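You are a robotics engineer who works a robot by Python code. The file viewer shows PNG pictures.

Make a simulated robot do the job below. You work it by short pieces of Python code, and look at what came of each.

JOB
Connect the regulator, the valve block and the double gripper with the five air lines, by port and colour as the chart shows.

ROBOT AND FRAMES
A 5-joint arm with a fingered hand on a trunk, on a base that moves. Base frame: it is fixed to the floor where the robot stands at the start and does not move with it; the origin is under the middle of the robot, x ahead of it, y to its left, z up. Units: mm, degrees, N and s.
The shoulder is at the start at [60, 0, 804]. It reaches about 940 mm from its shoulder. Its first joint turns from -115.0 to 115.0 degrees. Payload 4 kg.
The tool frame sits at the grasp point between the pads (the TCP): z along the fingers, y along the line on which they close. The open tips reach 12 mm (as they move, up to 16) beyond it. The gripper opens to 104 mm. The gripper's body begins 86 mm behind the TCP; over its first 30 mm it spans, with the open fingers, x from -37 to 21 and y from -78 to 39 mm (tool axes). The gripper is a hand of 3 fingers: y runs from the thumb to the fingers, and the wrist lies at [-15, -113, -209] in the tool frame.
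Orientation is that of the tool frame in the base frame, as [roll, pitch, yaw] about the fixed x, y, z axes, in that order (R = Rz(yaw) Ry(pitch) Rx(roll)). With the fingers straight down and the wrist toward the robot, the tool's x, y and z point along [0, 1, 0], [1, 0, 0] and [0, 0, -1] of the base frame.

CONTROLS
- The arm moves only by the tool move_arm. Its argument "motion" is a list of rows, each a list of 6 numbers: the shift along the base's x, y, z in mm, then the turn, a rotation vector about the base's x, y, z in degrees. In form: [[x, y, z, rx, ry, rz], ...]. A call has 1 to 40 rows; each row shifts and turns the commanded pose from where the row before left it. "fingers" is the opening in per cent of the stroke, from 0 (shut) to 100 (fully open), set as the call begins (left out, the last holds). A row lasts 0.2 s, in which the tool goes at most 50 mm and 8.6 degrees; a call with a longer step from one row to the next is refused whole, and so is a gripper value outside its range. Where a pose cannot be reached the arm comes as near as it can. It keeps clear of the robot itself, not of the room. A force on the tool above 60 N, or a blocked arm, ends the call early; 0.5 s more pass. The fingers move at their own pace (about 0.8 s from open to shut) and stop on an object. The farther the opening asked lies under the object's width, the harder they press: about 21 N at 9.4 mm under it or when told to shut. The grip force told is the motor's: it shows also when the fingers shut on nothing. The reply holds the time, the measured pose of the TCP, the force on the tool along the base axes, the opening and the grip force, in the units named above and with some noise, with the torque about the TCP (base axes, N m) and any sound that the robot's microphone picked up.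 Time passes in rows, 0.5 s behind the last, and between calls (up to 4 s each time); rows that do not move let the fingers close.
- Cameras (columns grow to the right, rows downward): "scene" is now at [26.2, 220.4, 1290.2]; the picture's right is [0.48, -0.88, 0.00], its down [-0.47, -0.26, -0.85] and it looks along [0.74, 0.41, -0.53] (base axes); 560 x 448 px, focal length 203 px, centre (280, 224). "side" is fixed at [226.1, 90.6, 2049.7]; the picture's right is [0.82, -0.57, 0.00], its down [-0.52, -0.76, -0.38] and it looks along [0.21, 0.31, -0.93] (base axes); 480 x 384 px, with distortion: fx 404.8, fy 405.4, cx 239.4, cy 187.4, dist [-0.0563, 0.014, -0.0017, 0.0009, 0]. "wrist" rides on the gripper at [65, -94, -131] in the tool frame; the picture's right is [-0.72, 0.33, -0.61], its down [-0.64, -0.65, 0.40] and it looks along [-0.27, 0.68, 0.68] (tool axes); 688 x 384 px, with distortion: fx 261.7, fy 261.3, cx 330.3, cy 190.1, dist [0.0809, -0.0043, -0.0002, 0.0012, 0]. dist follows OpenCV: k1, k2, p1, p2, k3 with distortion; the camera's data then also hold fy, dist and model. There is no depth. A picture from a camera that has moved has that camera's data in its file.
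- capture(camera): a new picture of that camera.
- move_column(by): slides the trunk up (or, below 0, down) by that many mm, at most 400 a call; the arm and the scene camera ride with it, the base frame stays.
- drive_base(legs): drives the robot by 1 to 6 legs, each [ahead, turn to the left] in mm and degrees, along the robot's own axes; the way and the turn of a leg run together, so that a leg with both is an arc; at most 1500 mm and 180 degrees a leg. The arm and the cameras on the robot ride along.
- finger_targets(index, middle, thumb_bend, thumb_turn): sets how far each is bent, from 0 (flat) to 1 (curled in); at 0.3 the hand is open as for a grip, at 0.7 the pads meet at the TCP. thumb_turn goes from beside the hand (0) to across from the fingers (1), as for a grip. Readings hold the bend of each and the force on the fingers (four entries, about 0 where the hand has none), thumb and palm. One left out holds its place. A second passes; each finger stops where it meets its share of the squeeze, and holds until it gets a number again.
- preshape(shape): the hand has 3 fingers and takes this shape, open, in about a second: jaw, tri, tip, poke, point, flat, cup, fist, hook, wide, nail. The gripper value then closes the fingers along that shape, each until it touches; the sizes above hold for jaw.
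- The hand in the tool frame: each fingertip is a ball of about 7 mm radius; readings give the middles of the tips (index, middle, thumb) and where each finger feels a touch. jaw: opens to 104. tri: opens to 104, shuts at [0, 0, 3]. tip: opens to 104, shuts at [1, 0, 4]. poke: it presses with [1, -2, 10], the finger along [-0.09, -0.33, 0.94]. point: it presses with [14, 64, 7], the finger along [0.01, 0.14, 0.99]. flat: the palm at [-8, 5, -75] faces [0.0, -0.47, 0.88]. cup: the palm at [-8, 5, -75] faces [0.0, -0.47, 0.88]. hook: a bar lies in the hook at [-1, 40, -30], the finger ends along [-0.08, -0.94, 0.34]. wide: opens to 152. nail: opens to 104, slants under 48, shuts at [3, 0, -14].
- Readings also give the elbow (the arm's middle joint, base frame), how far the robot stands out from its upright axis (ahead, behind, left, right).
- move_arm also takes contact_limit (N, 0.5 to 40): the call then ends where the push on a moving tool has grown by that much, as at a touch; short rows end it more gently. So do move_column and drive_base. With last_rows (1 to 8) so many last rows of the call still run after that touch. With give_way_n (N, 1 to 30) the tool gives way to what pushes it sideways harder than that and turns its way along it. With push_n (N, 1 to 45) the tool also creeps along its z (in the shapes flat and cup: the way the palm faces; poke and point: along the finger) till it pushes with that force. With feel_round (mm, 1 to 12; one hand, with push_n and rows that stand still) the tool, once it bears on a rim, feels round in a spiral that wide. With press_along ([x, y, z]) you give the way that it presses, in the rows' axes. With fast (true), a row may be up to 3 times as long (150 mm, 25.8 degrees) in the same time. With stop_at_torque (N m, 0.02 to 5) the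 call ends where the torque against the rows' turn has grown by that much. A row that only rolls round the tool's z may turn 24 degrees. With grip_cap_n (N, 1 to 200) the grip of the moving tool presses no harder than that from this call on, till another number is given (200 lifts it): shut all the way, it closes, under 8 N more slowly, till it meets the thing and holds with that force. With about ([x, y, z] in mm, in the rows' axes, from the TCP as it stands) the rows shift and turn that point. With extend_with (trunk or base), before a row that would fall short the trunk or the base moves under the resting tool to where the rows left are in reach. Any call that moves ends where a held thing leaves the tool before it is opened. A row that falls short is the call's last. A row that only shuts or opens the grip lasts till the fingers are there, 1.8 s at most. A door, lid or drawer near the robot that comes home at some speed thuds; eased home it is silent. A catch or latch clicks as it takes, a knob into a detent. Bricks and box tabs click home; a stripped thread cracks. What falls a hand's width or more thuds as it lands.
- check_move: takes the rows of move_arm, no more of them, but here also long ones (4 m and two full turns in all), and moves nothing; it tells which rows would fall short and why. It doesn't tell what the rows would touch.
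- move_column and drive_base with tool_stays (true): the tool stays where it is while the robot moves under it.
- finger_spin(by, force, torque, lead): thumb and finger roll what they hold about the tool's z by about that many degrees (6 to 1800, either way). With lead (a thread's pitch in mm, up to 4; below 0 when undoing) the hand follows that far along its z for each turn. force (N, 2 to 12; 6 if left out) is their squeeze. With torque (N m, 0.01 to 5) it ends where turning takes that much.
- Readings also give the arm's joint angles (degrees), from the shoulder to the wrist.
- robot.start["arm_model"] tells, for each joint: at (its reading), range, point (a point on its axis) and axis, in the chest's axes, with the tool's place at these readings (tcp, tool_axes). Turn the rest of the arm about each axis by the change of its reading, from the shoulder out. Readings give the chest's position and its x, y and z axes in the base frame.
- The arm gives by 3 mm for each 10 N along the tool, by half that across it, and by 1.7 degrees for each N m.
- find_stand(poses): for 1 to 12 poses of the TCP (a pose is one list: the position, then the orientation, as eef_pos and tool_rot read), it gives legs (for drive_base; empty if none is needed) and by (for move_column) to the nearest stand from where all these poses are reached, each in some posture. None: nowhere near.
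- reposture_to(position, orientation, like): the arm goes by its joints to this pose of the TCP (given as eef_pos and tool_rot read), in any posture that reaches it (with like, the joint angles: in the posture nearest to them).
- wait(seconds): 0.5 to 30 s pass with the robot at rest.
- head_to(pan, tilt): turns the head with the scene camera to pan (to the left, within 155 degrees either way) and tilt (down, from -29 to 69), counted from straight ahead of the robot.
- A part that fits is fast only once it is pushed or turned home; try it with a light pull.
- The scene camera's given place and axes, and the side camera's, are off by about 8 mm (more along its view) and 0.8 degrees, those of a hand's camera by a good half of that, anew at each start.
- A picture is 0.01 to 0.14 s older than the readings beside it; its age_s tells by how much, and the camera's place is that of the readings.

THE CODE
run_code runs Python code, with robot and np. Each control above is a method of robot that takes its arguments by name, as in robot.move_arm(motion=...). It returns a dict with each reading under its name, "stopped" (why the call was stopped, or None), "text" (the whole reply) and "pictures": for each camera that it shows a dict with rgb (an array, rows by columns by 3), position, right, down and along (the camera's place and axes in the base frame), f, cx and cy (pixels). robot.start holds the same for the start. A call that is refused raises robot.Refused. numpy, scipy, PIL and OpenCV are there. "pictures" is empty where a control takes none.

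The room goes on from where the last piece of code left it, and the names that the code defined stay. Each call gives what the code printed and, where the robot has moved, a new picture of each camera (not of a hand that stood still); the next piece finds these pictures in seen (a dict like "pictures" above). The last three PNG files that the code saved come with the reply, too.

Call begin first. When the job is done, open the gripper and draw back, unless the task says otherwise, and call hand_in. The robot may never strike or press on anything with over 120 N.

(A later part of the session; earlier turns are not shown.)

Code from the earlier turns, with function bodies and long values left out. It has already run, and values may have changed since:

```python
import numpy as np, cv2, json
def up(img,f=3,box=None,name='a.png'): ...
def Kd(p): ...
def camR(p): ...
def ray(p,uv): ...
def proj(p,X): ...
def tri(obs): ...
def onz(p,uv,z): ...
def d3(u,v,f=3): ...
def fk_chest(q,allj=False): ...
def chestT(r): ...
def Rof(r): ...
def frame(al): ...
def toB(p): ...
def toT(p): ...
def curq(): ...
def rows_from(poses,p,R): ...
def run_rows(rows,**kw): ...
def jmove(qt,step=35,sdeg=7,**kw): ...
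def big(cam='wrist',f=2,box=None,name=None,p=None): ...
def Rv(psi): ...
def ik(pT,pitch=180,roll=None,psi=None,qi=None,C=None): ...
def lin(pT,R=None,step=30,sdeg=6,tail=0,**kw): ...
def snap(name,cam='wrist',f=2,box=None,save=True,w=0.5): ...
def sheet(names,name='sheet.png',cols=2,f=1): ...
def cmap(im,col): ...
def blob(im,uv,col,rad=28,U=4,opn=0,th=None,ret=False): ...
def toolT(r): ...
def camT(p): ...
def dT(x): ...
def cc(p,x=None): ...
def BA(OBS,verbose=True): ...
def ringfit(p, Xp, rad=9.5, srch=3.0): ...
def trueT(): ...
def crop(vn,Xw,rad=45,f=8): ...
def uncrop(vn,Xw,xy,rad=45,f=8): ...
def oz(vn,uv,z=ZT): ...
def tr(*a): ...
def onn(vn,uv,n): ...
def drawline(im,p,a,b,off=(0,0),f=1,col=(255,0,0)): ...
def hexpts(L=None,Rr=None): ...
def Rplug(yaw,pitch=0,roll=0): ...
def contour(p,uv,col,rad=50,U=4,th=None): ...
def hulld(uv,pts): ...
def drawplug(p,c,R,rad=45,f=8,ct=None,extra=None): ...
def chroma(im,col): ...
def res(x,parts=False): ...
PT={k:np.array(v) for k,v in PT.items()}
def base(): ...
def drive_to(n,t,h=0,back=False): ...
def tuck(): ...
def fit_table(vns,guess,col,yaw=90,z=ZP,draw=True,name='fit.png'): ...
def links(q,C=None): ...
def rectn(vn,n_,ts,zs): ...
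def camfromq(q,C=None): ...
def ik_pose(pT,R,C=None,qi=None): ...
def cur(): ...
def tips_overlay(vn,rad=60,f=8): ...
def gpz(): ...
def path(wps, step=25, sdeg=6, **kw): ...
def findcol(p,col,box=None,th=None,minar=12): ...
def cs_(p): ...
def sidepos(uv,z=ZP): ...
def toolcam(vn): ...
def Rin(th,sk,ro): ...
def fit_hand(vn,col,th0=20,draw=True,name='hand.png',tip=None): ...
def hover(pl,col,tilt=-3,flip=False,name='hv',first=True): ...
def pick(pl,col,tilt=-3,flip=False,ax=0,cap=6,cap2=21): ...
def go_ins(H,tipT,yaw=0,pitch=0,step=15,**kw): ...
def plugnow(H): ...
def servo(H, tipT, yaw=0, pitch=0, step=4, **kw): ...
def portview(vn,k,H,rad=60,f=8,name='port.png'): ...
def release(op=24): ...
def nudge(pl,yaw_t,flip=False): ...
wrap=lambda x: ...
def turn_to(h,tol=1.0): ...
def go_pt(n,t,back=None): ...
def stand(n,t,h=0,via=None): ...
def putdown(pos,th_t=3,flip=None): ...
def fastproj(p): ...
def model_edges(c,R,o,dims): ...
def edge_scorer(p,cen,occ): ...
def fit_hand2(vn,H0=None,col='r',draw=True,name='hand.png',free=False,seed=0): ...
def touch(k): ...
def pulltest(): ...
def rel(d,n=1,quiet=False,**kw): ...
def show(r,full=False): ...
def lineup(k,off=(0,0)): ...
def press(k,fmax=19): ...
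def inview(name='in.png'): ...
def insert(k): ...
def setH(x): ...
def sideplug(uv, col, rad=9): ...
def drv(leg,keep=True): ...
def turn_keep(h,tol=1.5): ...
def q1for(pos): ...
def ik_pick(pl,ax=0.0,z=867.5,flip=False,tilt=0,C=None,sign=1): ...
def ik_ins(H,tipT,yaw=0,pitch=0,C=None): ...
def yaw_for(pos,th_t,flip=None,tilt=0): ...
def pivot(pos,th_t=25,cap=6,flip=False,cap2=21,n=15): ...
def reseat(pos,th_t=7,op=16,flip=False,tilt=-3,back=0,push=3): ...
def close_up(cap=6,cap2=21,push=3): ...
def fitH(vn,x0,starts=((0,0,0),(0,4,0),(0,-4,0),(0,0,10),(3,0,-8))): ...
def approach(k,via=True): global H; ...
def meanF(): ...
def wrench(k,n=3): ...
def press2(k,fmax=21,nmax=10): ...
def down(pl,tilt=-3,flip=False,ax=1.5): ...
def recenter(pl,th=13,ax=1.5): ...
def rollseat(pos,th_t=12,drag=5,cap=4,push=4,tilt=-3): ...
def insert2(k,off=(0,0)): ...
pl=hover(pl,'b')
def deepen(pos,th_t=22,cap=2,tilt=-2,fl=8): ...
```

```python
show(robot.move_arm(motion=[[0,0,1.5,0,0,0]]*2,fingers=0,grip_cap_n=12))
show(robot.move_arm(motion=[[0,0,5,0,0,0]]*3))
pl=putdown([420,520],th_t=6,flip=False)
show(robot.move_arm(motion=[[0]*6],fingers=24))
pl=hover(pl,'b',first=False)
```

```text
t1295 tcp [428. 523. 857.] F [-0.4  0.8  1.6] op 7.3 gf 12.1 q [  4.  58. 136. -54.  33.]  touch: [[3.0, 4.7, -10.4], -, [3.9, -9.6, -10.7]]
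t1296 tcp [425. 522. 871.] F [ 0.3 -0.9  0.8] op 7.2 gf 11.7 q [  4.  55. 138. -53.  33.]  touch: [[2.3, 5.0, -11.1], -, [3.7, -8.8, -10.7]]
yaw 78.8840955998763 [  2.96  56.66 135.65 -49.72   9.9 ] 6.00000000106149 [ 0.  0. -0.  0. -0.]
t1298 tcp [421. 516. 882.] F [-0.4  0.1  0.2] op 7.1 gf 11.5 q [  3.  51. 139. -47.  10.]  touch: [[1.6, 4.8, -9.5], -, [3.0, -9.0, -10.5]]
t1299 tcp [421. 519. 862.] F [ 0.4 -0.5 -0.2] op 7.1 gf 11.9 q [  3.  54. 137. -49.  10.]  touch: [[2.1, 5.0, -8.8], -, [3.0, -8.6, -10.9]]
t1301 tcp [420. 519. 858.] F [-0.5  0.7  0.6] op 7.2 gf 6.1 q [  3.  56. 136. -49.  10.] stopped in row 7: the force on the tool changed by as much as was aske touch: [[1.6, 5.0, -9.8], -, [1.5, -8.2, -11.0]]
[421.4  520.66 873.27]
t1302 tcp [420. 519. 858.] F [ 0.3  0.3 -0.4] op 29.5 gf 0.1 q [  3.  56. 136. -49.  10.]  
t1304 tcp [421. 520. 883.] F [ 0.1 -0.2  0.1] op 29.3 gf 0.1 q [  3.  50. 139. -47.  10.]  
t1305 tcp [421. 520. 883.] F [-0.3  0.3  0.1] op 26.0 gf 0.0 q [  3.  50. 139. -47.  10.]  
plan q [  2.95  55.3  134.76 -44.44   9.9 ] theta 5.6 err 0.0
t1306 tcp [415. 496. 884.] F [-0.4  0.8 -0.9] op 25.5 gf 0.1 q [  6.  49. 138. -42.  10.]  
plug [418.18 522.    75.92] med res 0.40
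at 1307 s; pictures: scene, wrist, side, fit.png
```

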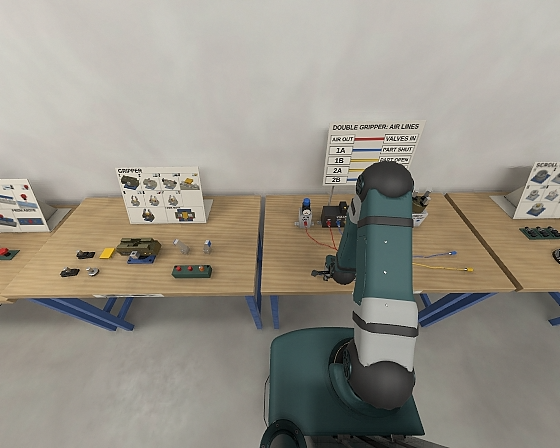

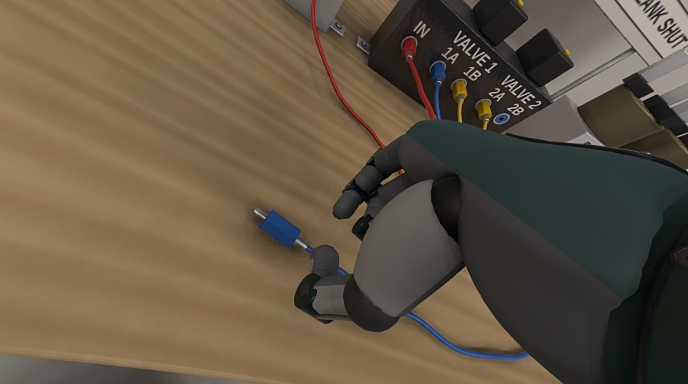

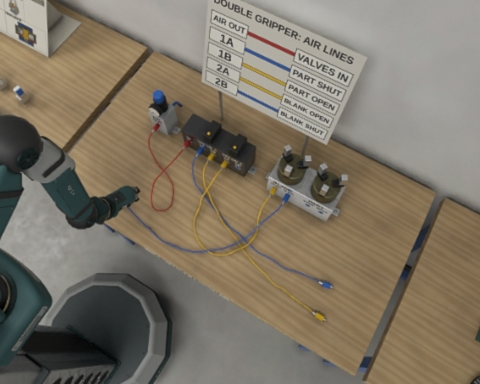

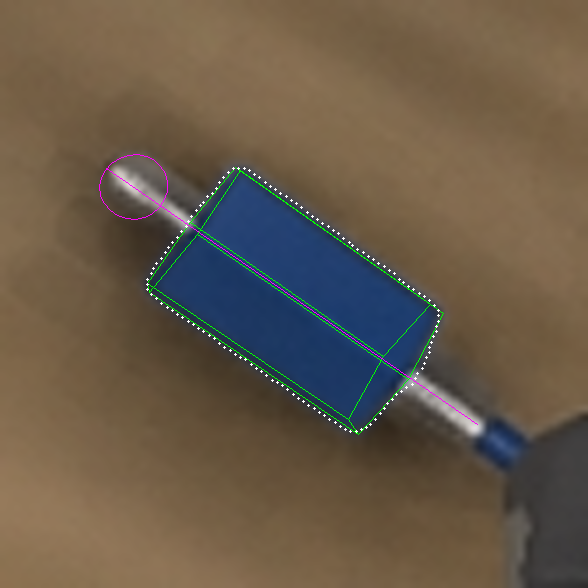

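```python
def shifted(pl,lat):
    a=np.radians(pl[2]);return np.array([pl[0]+lat*np.sin(a),pl[1]-lat*np.cos(a),pl[2]])
if down(shifted(pl,3.0),ax=2.5):
    close_up(push=3.2)
    H=fitH('pk2',[6,-2.3,-13.8,7,-3,36])
```

```text
theta 7.5 err 0.0
t1308 tcp [422. 517. 868.] F [-0.4  1.4  0.1] op 25.5 gf 0.0 q [  3.  52. 136. -42.  13.]  
t1309 tcp [419. 520. 864.] F [ 0.   0.  -0.3] op 25.5 gf 0.0 q [  3.  53. 136. -44.  14.]  
t1312 tcp [419. 518. 854.] F [ 0.5 -0.3  1.7] op 24.9 gf 0.0 q [  3.  55. 135. -45.  14.] stopped in row 12: the force on the tool changed by as much as was ask touch: [[1.2, 19.5, -7.0], -, -]
touch at [419.11 518.9  869.94] xy err [-1.37  0.05]
t1314 tcp [418. 519. 854.] F [-0.8  0.5  3.6] op 10.9 gf 6.6 q [  3.  55. 135. -45.  14.]  touch: [[3.9, 7.8, -12.9], -, [2.6, -9.4, -14.2]]
[418.89 519.62 868.11]
t1315 tcp [418. 518. 860.] F [-0.1  0.9 -0.3] op 10.5 gf 5.9 q [  3.  54. 136. -44.  14.]  touch: [[2.8, 6.5, -14.9], -, [3.4, -7.8, -12.7]]
t1316 tcp [419. 518. 860.] F [ 0.6  0.1 -0.3] op 8.0 gf 20.5 q [  3.  54. 136. -44.  14.]  touch: [[3.1, 5.2, -13.3], -, [2.3, -8.6, -14.6]]
t1317 tcp [420. 518. 874.] F [-0.6  0.2  0.2] op 7.9 gf 20.8 q [  3.  51. 137. -42.  14.]  touch: [[3.3, 6.0, -14.0], -, [3.6, -8.2, -14.3]]
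[18.0, 0.0, 0.1, 0.0, 17.8, 0.0]
   pk2 [  5.9  -2.3 -13.7   8.9   2.2  43.9] tip [ 27.   -1.4 -10.4] score 0.445
   pk2 [  5.9  -2.3 -13.7   8.9   2.2  43.9] tip [ 27.   -1.4 -10.4] score 0.445
   pk2 [  5.9  -2.3 -13.7   8.9   2.2  43.9] tip [ 27.   -1.4 -10.4] score 0.445
at 1317 s; pictures: scene, wrist, side, tips.png, hand.png
```

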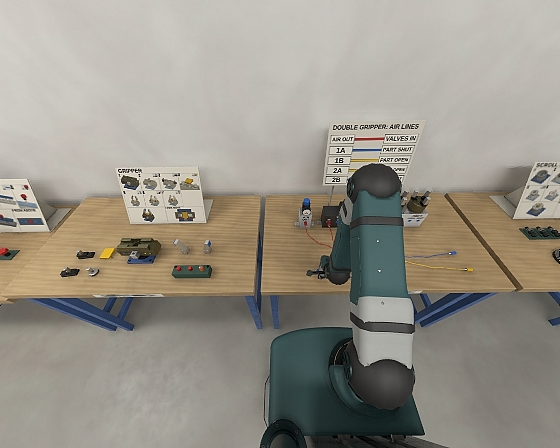

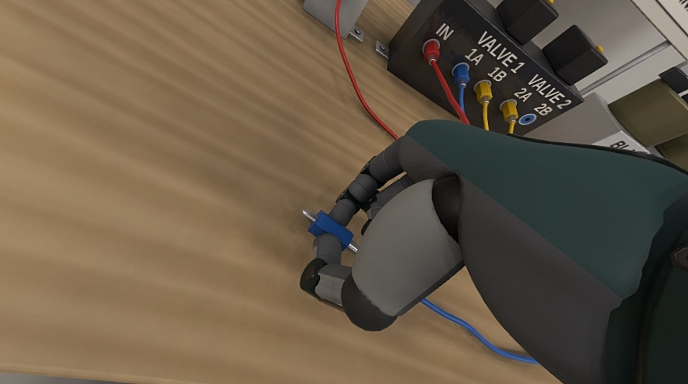

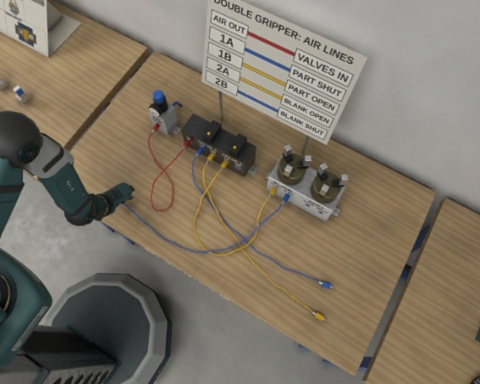

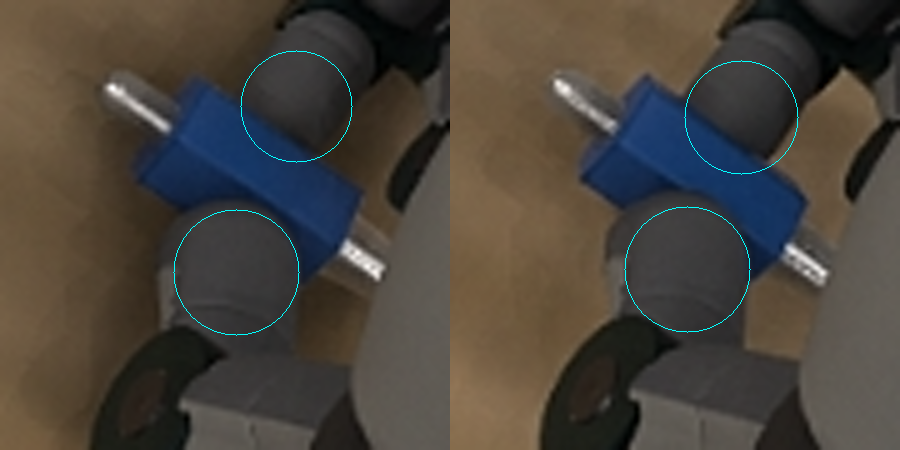

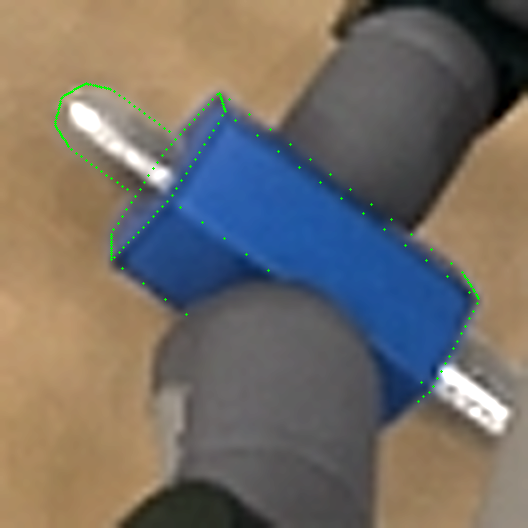

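```python
pivot([428,520],th_t=28,cap=5,n=15)
H=fitH('pv1',[6,-2.3,-14.5,21,-3,34])
```

```text
yaw 53.594342062197605 [  4.22  63.22 136.24 -64.61  41.46] 28.000000000225054 [ 0. -0.  0.  0. -0.]
t1319 tcp [431. 523. 882.] F [-0.  -0.1 -0.2] op 7.9 gf 21.3 q [  4.  57. 140. -62.  41.]  touch: [[2.6, 6.5, -13.9], -, [3.3, -7.7, -14.3]]
t1321 tcp [432. 522. 866.] F [ 0.  -0.2  0.3] op 7.9 gf 21.2 q [  4.  61. 138. -64.  41.]  touch: [[3.1, 5.7, -12.8], -, [3.4, -7.6, -13.7]]
t1324 tcp [431. 524. 853.] F [-0.9  0.2  2.2] op 8.6 gf 5.3 q [  4.  63. 136. -65.  41.] stopped in row 15: the force on the tool changed by as much as was ask touch: [[3.0, 7.1, -13.7], -, [4.5, -8.0, -14.0]]
[427.68 519.25 868.54]
t1325 tcp [431. 524. 854.] F [ 0.3 -1.1  2.4] op 7.3 gf 21.6 q [  4.  63. 136. -65.  41.]  touch: [[3.7, 6.4, -10.1], -, [6.7, -8.2, -11.7]]
t1326 tcp [430. 523. 879.] F [-0.   0.1 -0.6] op 6.6 gf 9.2 q [  4.  58. 140. -63.  42.]  touch: [[3.7, 5.8, -13.1], -, [3.5, -7.2, -13.1]]
[8.7, 0.1, 0.0, 0.1, 8.7, 0.0]
   pv1 [  6.3  -2.4 -13.3  22.1  -1.5  39.6] tip [26.1 -2.9 -5.3] score 0.477
   pv1 [  6.3  -2.4 -13.3  22.1  -1.5  39.7] tip [26.1 -2.9 -5.3] score 0.477
   pv1 [  6.3  -2.4 -13.3  22.1  -1.5  39.7] tip [26.1 -2.9 -5.3] score 0.477
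at 1327 s; pictures: scene, wrist, side, hand.png
```

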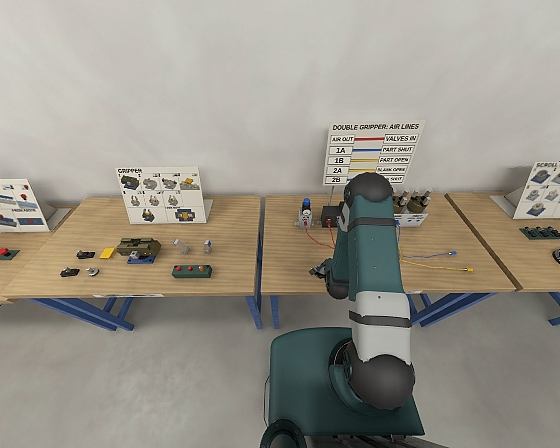

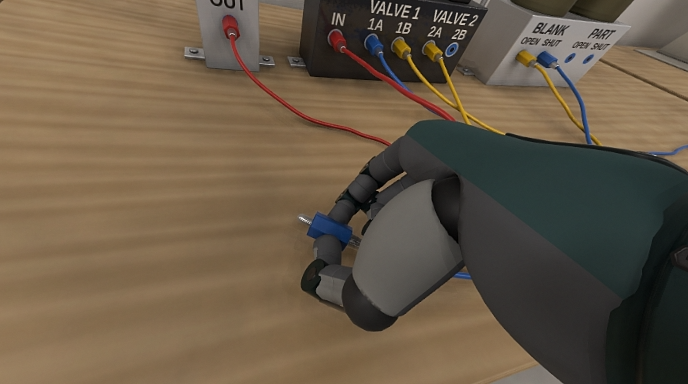

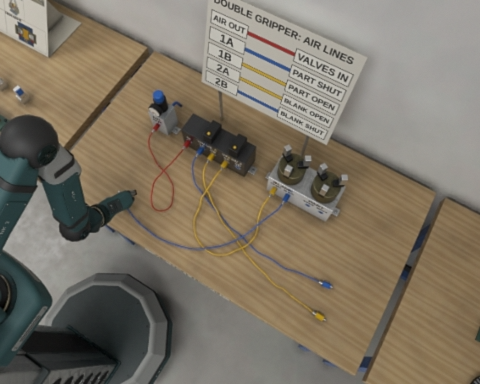

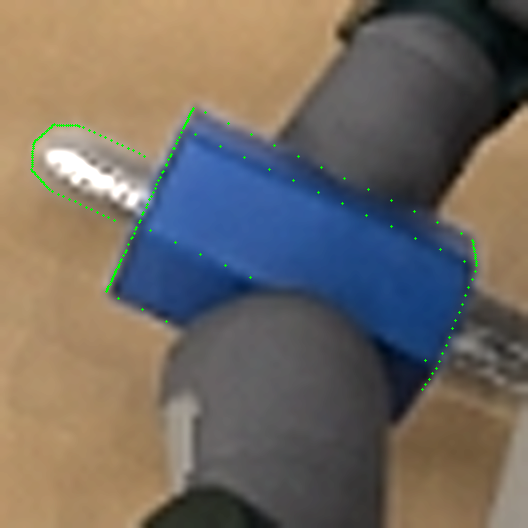

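```python
wp=[(435,505,985,155,45),(470,360,1000,160,55),(560,275,960,160,70)]
qs=path(wp,dry=True);print(qs.min(0),qs.max(0))
path(wp,step=15,contact_limit=4)
snap('sd','side',f=3,box=(40,80,440,380))
approach('2B')
```

```text
[  4.52  27.89 100.98 -53.16  42.2 ] [ 28.61  50.89 141.75  11.89  70.  ]
t1343 tcp [561. 274. 962.] F [0.4 0.6 0.2] op 6.9 gf 9.5 q [ 29.  47. 101.  12.  70.]  touch: [[4.3, 6.2, -13.6], -, [2.9, -7.7, -13.9]]
t1346 tcp [583. 268. 906.] F [-0.4  0.3 -0.7] op 6.9 gf 9.8 q [28. 57. 92. 12. 75.]  touch: [[3.2, 6.1, -14.1], -, [2.6, -7.2, -14.4]]
t1349 tcp [629. 266. 896.] F [-0.1  0.4 -0.5] op 6.9 gf 9.7 q [26. 63. 80. 18. 77.]  touch: [[3.9, 6.2, -14.6], -, [2.6, -8.3, -13.4]]
   j0 [  6.7  -2.4 -13.3  19.1  -0.1  39.8] tip [26.9 -2.4 -6.3] score 0.491
   j0 [  6.7  -2.4 -13.3  19.1  -0.1  39.8] tip [26.9 -2.4 -6.3] score 0.491
   j0 [  6.7  -2.4 -13.3  19.1  -0.1  39.8] tip [26.9 -2.4 -6.3] score 0.491
(array([650.93, 260.44, 911.1 ]), array([-2.91, -1.94]))
t1350 tcp [645. 266. 898.] F [-0.5 -1.2 -0.4] op 6.9 gf 9.3 q [26. 66. 74. 24. 75.]  touch: [[4.1, 6.1, -14.5], -, [3.2, -7.4, -13.6]]
  tip [668.13 260.05 910.22] [-0.2  -0.06]
   j1 [  6.7  -2.2 -13.5  19.7  -1.5  34.9] tip [26.9 -2.7 -6.3] score 0.492
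   j1 [  6.7  -2.2 -13.5  19.8  -1.5  34.8] tip [26.9 -2.7 -6.3] score 0.492
   j1 [  6.7  -2.2 -13.6  19.8  -1.5  34.9] tip [26.9 -2.7 -6.3] score 0.492
(array([668.14, 260.32, 910.32]), array([ 1.33, -0.33]))
at 1351 s; pictures: scene, wrist, side, sd.png, hand.png, port.png
```

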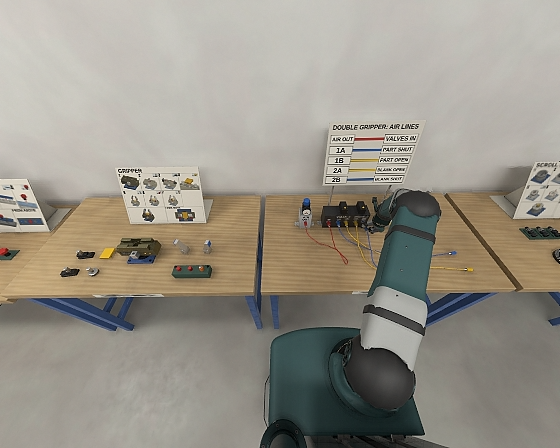

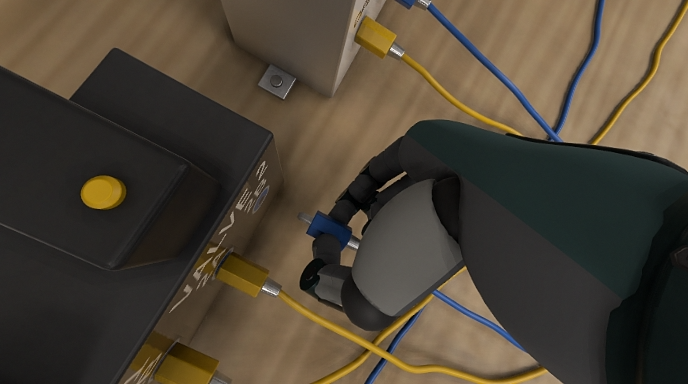

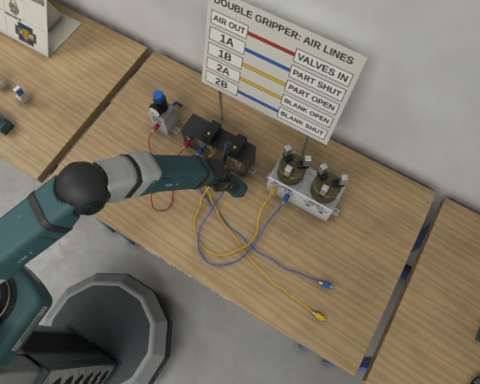

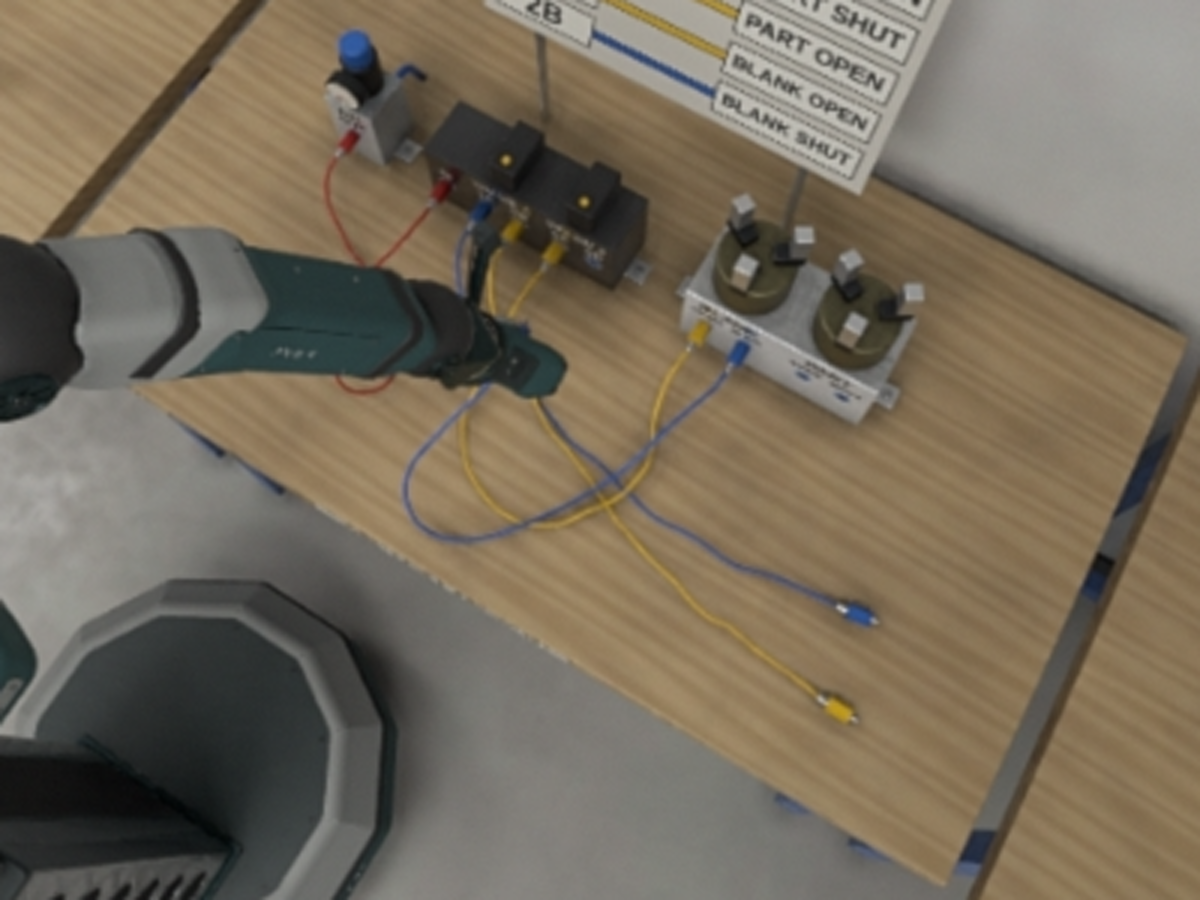

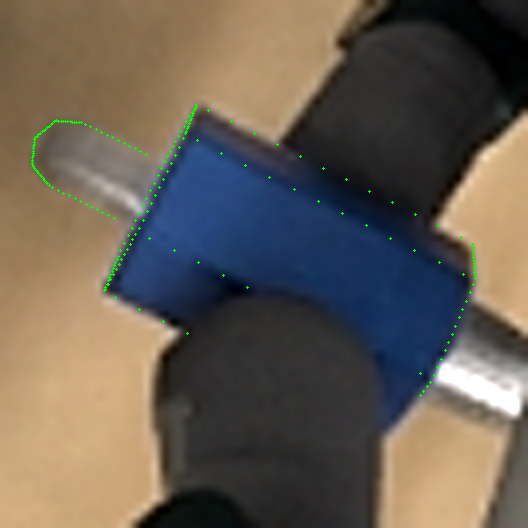

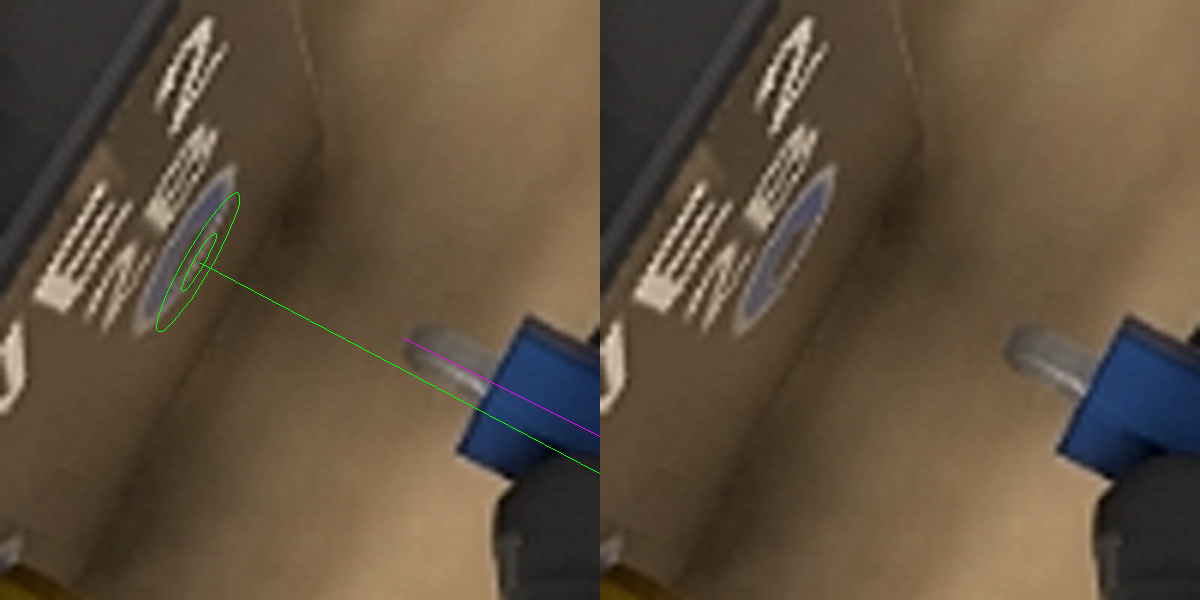

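```python
PT['2B']=PT['2B']+[1.0,-0.3,0]
ok=lineup('2B');d=touch('2B') if ok else None
wrench('2B');inview()
```

```text
rel [ 8.1  1.7 -0. ] tip [676.35 261.51 909.58] F [-0.44 -0.24 -1.5 ] gf 9.0  []
  rel [5.8 0.8 0.5] tip [682.68 262.77 910.19] F [0.44 0.24 0.1 ] gf 10.1  []
  rel [ 4.5 -0.   0.1] tip [686.19 263.11 911.37] F [ 0.22  0.23 -0.2 ] gf 9.8  []
  rel [10  0  0] tip [692.74 263.79 909.88] F [-1.79  1.37 -0.3 ] gf 21.2 STOP []
depth 2.540412472175376 lateral [ 1.09 -0.42]
   F [-1.1  1.  -0.3] M at port [  0. -21. -23.] tcp [672.1 269.1 895.3] gf 21.5
at 1358 s; pictures: scene, wrist, side, in.png
```

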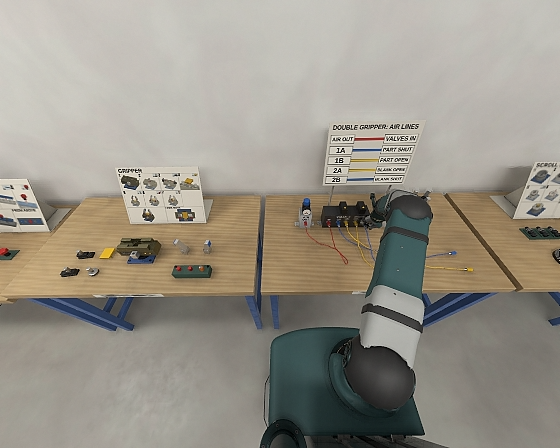

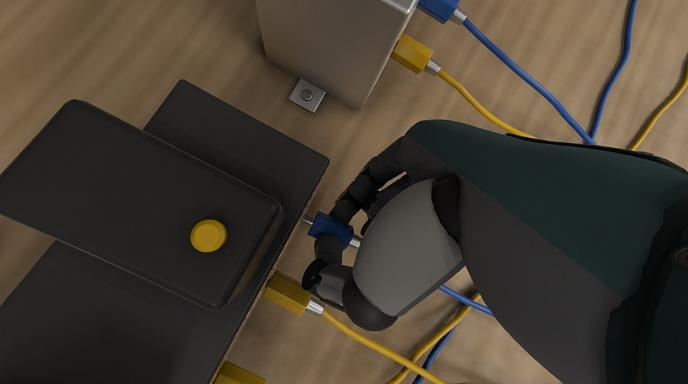

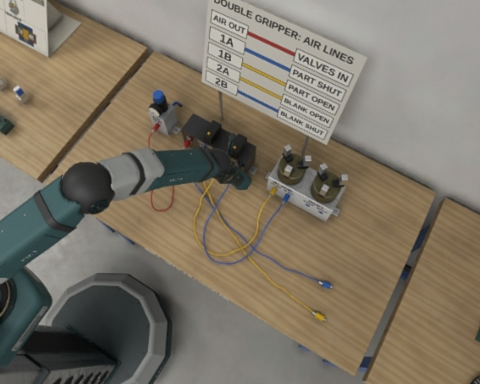

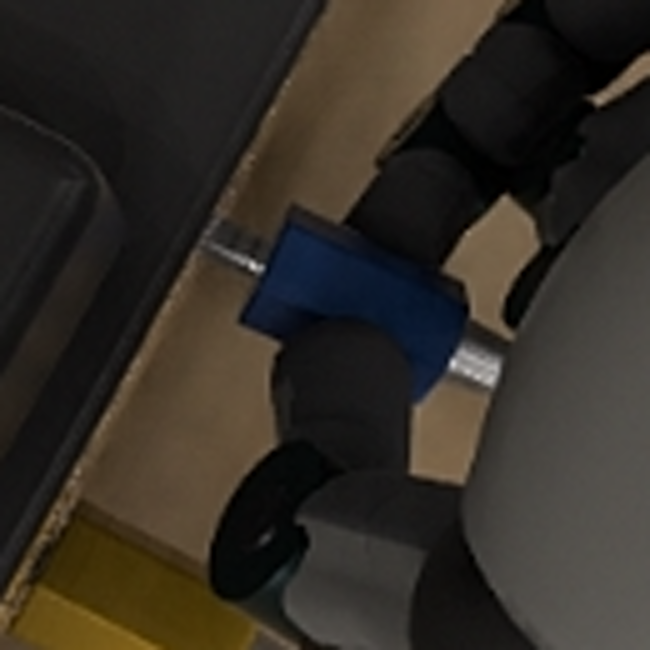

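```python
ok=press2('2B',fmax=17.5,nmax=12);print('snapped',ok);inview()
if ok: ok=pulltest()
```

```text
F [-1.   1.2  0. ] M at port [  7.   1. -20.] tcp [672.  269.  895.3] gf 20.9 
  rel [3.  0.2 0. ] tip [695.09 264.05 910.45] F [-7.05  0.7  -1.  ] gf 21.0  []
   F [-6.7  1.  -0.9] M at port [-15.  -2.  -2.] tcp [673.2 268.8 895.9] gf 21.2 
  rel [ 3.  0. -0.] tip [697.68 263.4  910.65] F [-10.97   0.3   -0.9 ] gf 20.4  []
   F [-9.5  0.2 -0.3] M at port [-21.   2. -41.] tcp [673.7 268.4 895.3] gf 21.0 
  rel [3.  0.5 0. ] tip [697.53 263.91 910.05] F [-12.98   0.01  -1.  ] gf 21.2  []
   F [-12.5  -0.2  -1.3] M at port [-11. -20. -26.] tcp [675.6 268.6 896.9] gf 21.1 
  rel [ 1.6  0.3 -0.2] tip [700.16 264.13 909.35] F [-10.58   0.68  -0.6 ] gf 21.1  ['heard: snap']
snapped True
  rel [1.5 0.  0. ] tip [701.87 263.77 910.96] F [-12.85   2.93  -0.1 ] gf 21.0  []
  rel [-3  0  0] tip [700.55 264.62 909.97] F [-6.32  1.58  1.  ] gf 21.1  []
  rel [-3  0  0] tip [699.94 264.74 910.3 ] F [-2.34  3.05  1.5 ] gf 21.1  []
  rel [-1.5  0.   0. ] tip [700.06 265.7  910.01] F [1.02 1.51 0.3 ] gf 20.9  []
  rel [-1.5  0.   0. ] tip [699.62 265.64 909.91] F [ 4.26  3.77 -0.1 ] gf 21.0  []
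HOLDS
  rel [3.5 0.  0. ] tip [700.48 264.17 909.67] F [-1.44  2.86  0.9 ] gf 21.2  []
at 1372 s; pictures: scene, wrist, side, in.png
```

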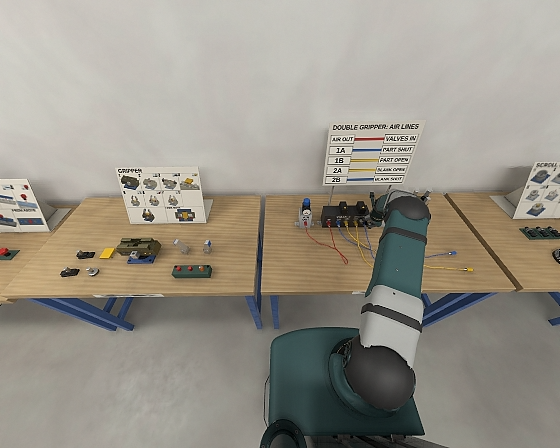

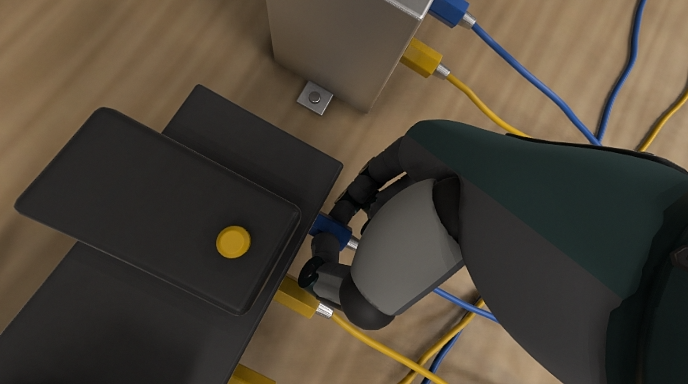

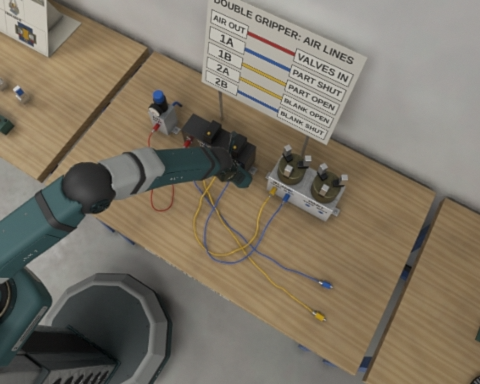

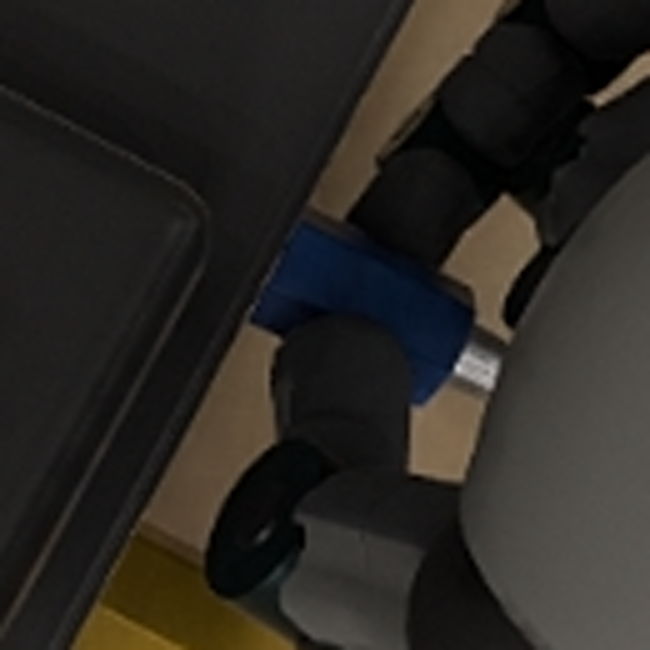

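```python
release(18)
path([(560,300,1040,160,30)]);jmove([0,15,115,50,0])
snap('sd','side',f=3,box=(40,80,440,380))
y1R=sideplug((319,316),'y');b2R=sideplug((326,285),'b');print(y1R,b2R)
```

```text
t1374 tcp [679. 269. 897.] F [-0.2  0.5  0. ] op 19.9 gf 0.0 q [24. 70. 64. 29. 76.]  
t1376 tcp [665. 255. 920.] F [0.1 0.3 0.2] op 19.8 gf 0.1 q [26. 66. 68. 29. 75.]  
t1377 tcp [615. 257. 959.] F [-0.2  0.7  0.5] op 19.8 gf 0.1 q [27. 54. 84. 24. 75.]  
t1380 tcp [ 560.  300. 1042.] F [-0.1  0.6  0.9] op 19.8 gf 0.1 q [26. 38. 99. 23. 30.]  
t1382 tcp [ 420.  530. 1138.] F [-0.2 -0.5 -1.2] op 19.8 gf 0.0 q [  0.  15. 115.  50.  -0.]  
[ 429.89 -161.07   90.42] [ 518.96 -137.7    98.14]
at 1382 s; pictures: scene, wrist, side, sd.png
```

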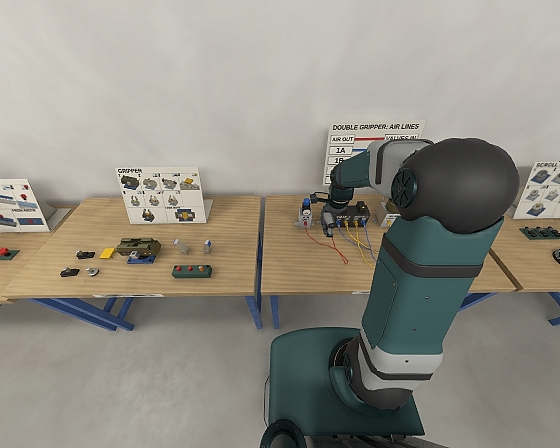

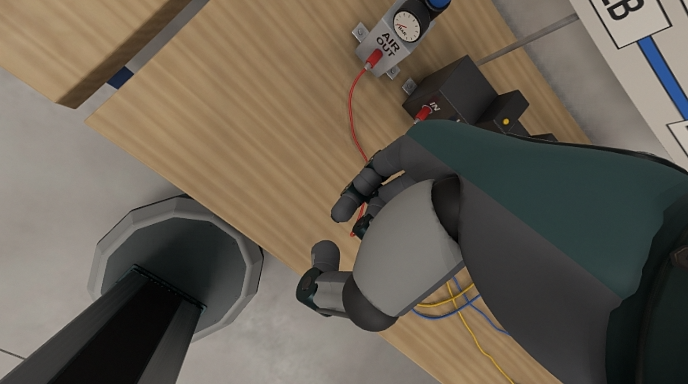

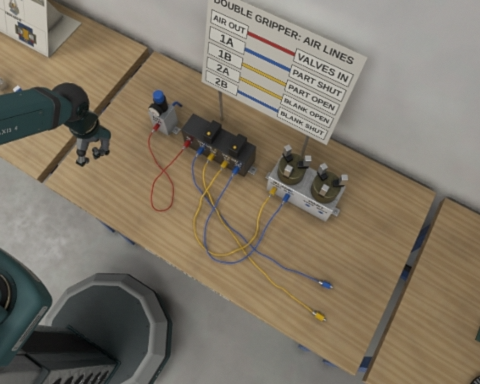

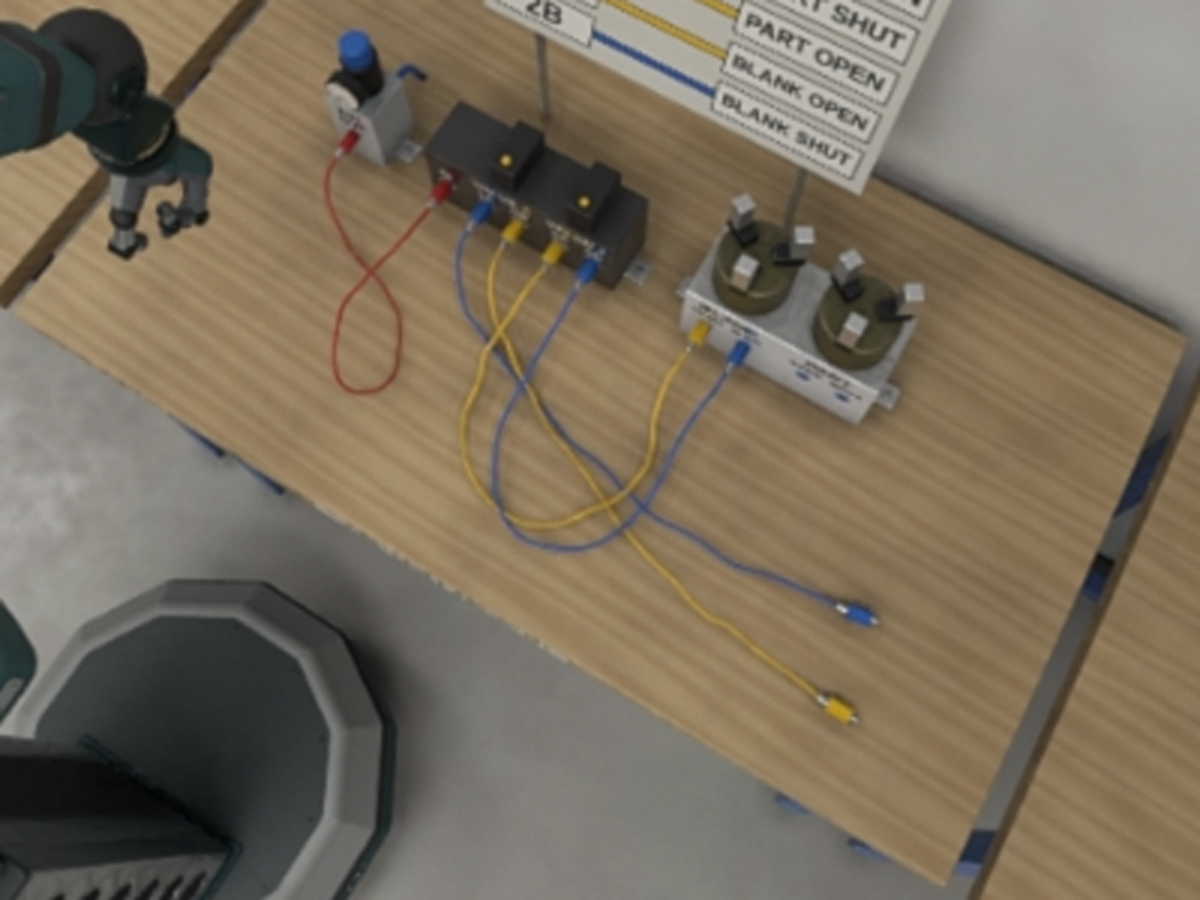

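```python
stand(15,-108,via=15)
pl=np.array([429.9,-161.1,-89.6]);q,th,e,T=ik_pick(pl,tilt=-7,flip=True);print(q,th,e,links(q))
path([(450,-130,1070,185,100),(432,-138,985,208,166)],step=25)
show(robot.move_arm(motion=[[0]*6],fingers=23))
pl=hover(pl,'y',tilt=-7,flip=True)
```

```text
base [  14.33 -118.14   -0.   1257.7 ]
[  5.22  58.28 105.15  46.81 172.  ] -4.164573993793064 [ 1.16 -3.29  0.    4.19  0.05] {'sh': array([  74.34, -118.26, 1257.81]), 'el': array([ 381.39, -146.35, 1404.4 ]), 'wr': array([ 517.78, -158.85, 1075.22]), 'cam': array([ 510.41, -233.89,  989.89]), 'tcp': array([ 430.75, -160.93,  853.27])}
t1403 tcp [ 431. -137.  987.] F [ 0.1 -0.6 -0.2] op 19.8 gf 0.2 q [  2.  37. 115.  56. 166.]  
t1403 tcp [ 431. -137.  986.] F [ 0.  -0.2 -0.5] op 24.2 gf 0.1 q [  2.  37. 115.  56. 166.]  
plan q [  5.18  58.35 105.1   46.78 172.  ] theta -4.2 err 4.2
t1404 tcp [ 432. -140.  933.] F [-0.1 -0.5  0.8] op 24.3 gf 0.1 q [  2.  46. 110.  54. 172.]  
t1407 tcp [ 430. -138.  886.] F [0.1 0.  0. ] op 24.3 gf 0.0 q [  2.  53. 108.  49. 172.]  
plug [ 431.32 -162.19  -90.62] med res 0.71
at 1407 s; pictures: scene, wrist, side, fit.png
```

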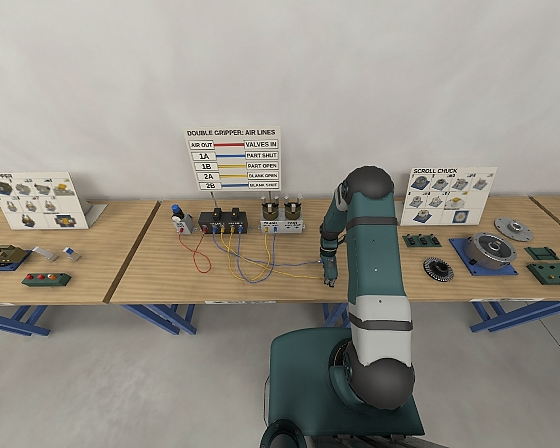

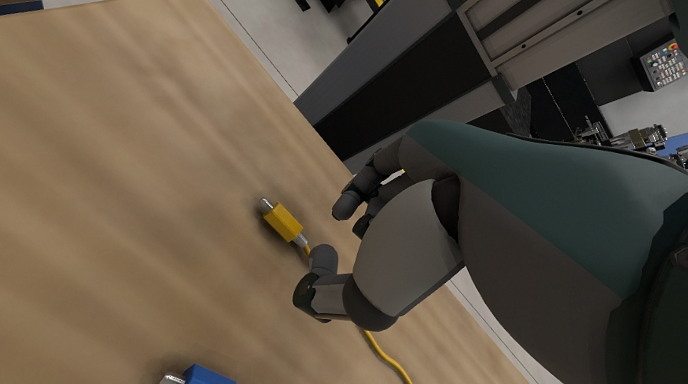

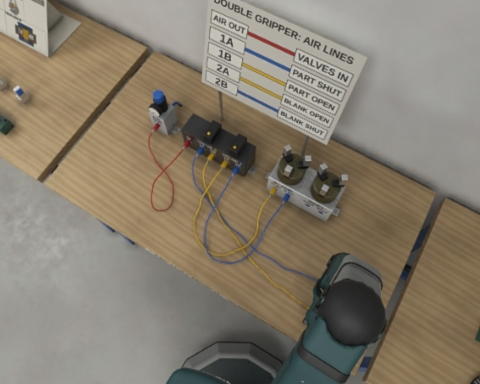

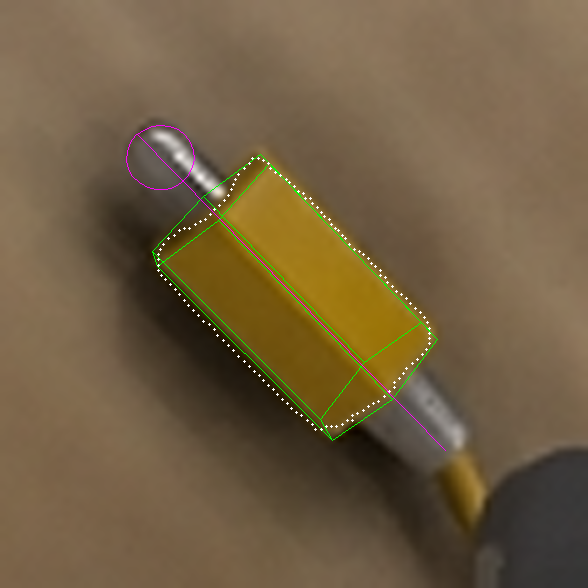

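```python
pl2=pl+[0,0,2.8];print(ik_pick(pl2,tilt=-7,flip=True)[:3])
if down(pl2,tilt=-7,flip=True,ax=2):
    close_up(push=3.2)
    H=fitH('pk2',[6,-2.3,-13.5,-4,-2,42])
```

```text
(array([  4.84,  58.44, 104.79,  47.03, 171.21]), np.float64(-4.488981430444653), array([-0., -0.,  0., -0.,  0.]))
theta -4.3 err 0.0
t1410 tcp [ 433. -154.  869.] F [-0.3 -0.7 -0.3] op 24.3 gf 0.0 q [  4.  56. 106.  48. 172.]  
t1410 tcp [ 434. -159.  865.] F [ 1.1 -0.1 -0.4] op 24.3 gf 0.0 q [  5.  57. 106.  48. 171.]  
t1413 tcp [ 433. -157.  856.] F [0.1 0.4 0.8] op 24.4 gf 0.1 q [  5.  58. 105.  47. 171.] stopped in row 10: the force on the tool changed by as much as was ask touch: [[5.1, 23.7, -7.6], -, -]
touch at [ 429.9  -160.04  870.46] xy err [-1.34  0.15]
t1415 tcp [ 433. -157.  856.] F [-0.4 -0.   3.7] op 10.6 gf 5.9 q [  5.  58. 105.  47. 172.]  touch: [[4.1, 6.4, -12.4], -, [1.3, -7.9, -10.7]]
[ 430.52 -160.16  869.88]
t1417 tcp [ 434. -159.  865.] F [-0.5 -0.1 -1.4] op 10.2 gf 6.0 q [  5.  57. 106.  48. 171.]  touch: [[1.8, 5.6, -9.5], -, [1.1, -7.4, -9.2]]
t1418 tcp [ 434. -159.  865.] F [ 0.2  0.4 -0.8] op 8.4 gf 20.6 q [  5.  57. 106.  48. 171.]  touch: [[2.2, 6.0, -9.9], -, [1.8, -7.9, -8.9]]
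t1418 tcp [ 434. -158.  878.] F [ 0.  -0.2 -0.1] op 7.3 gf 21.0 q [  5.  54. 107.  49. 171.]  touch: [[1.1, 4.7, -8.9], -, [0.2, -7.9, -8.9]]
[17.9, 0.1, 0.1, 0.0, 18.2, 0.0]
   pk2 [ 4.6 -1.7 -8.9  6.8  0.6 58.2] tip [25.8 -1.5 -6.4] score 0.415
   pk2 [ 4.7 -1.9 -9.2  6.9  0.4 58.9] tip [26.  -1.7 -6.6] score 0.412
   pk2 [  5.1  -2.3 -10.6 -11.4 -12.8  53. ] tip [ 25.5  -7.  -14.7] score 0.395
at 1419 s; pictures: scene, wrist, side, tips.png, hand.png
```

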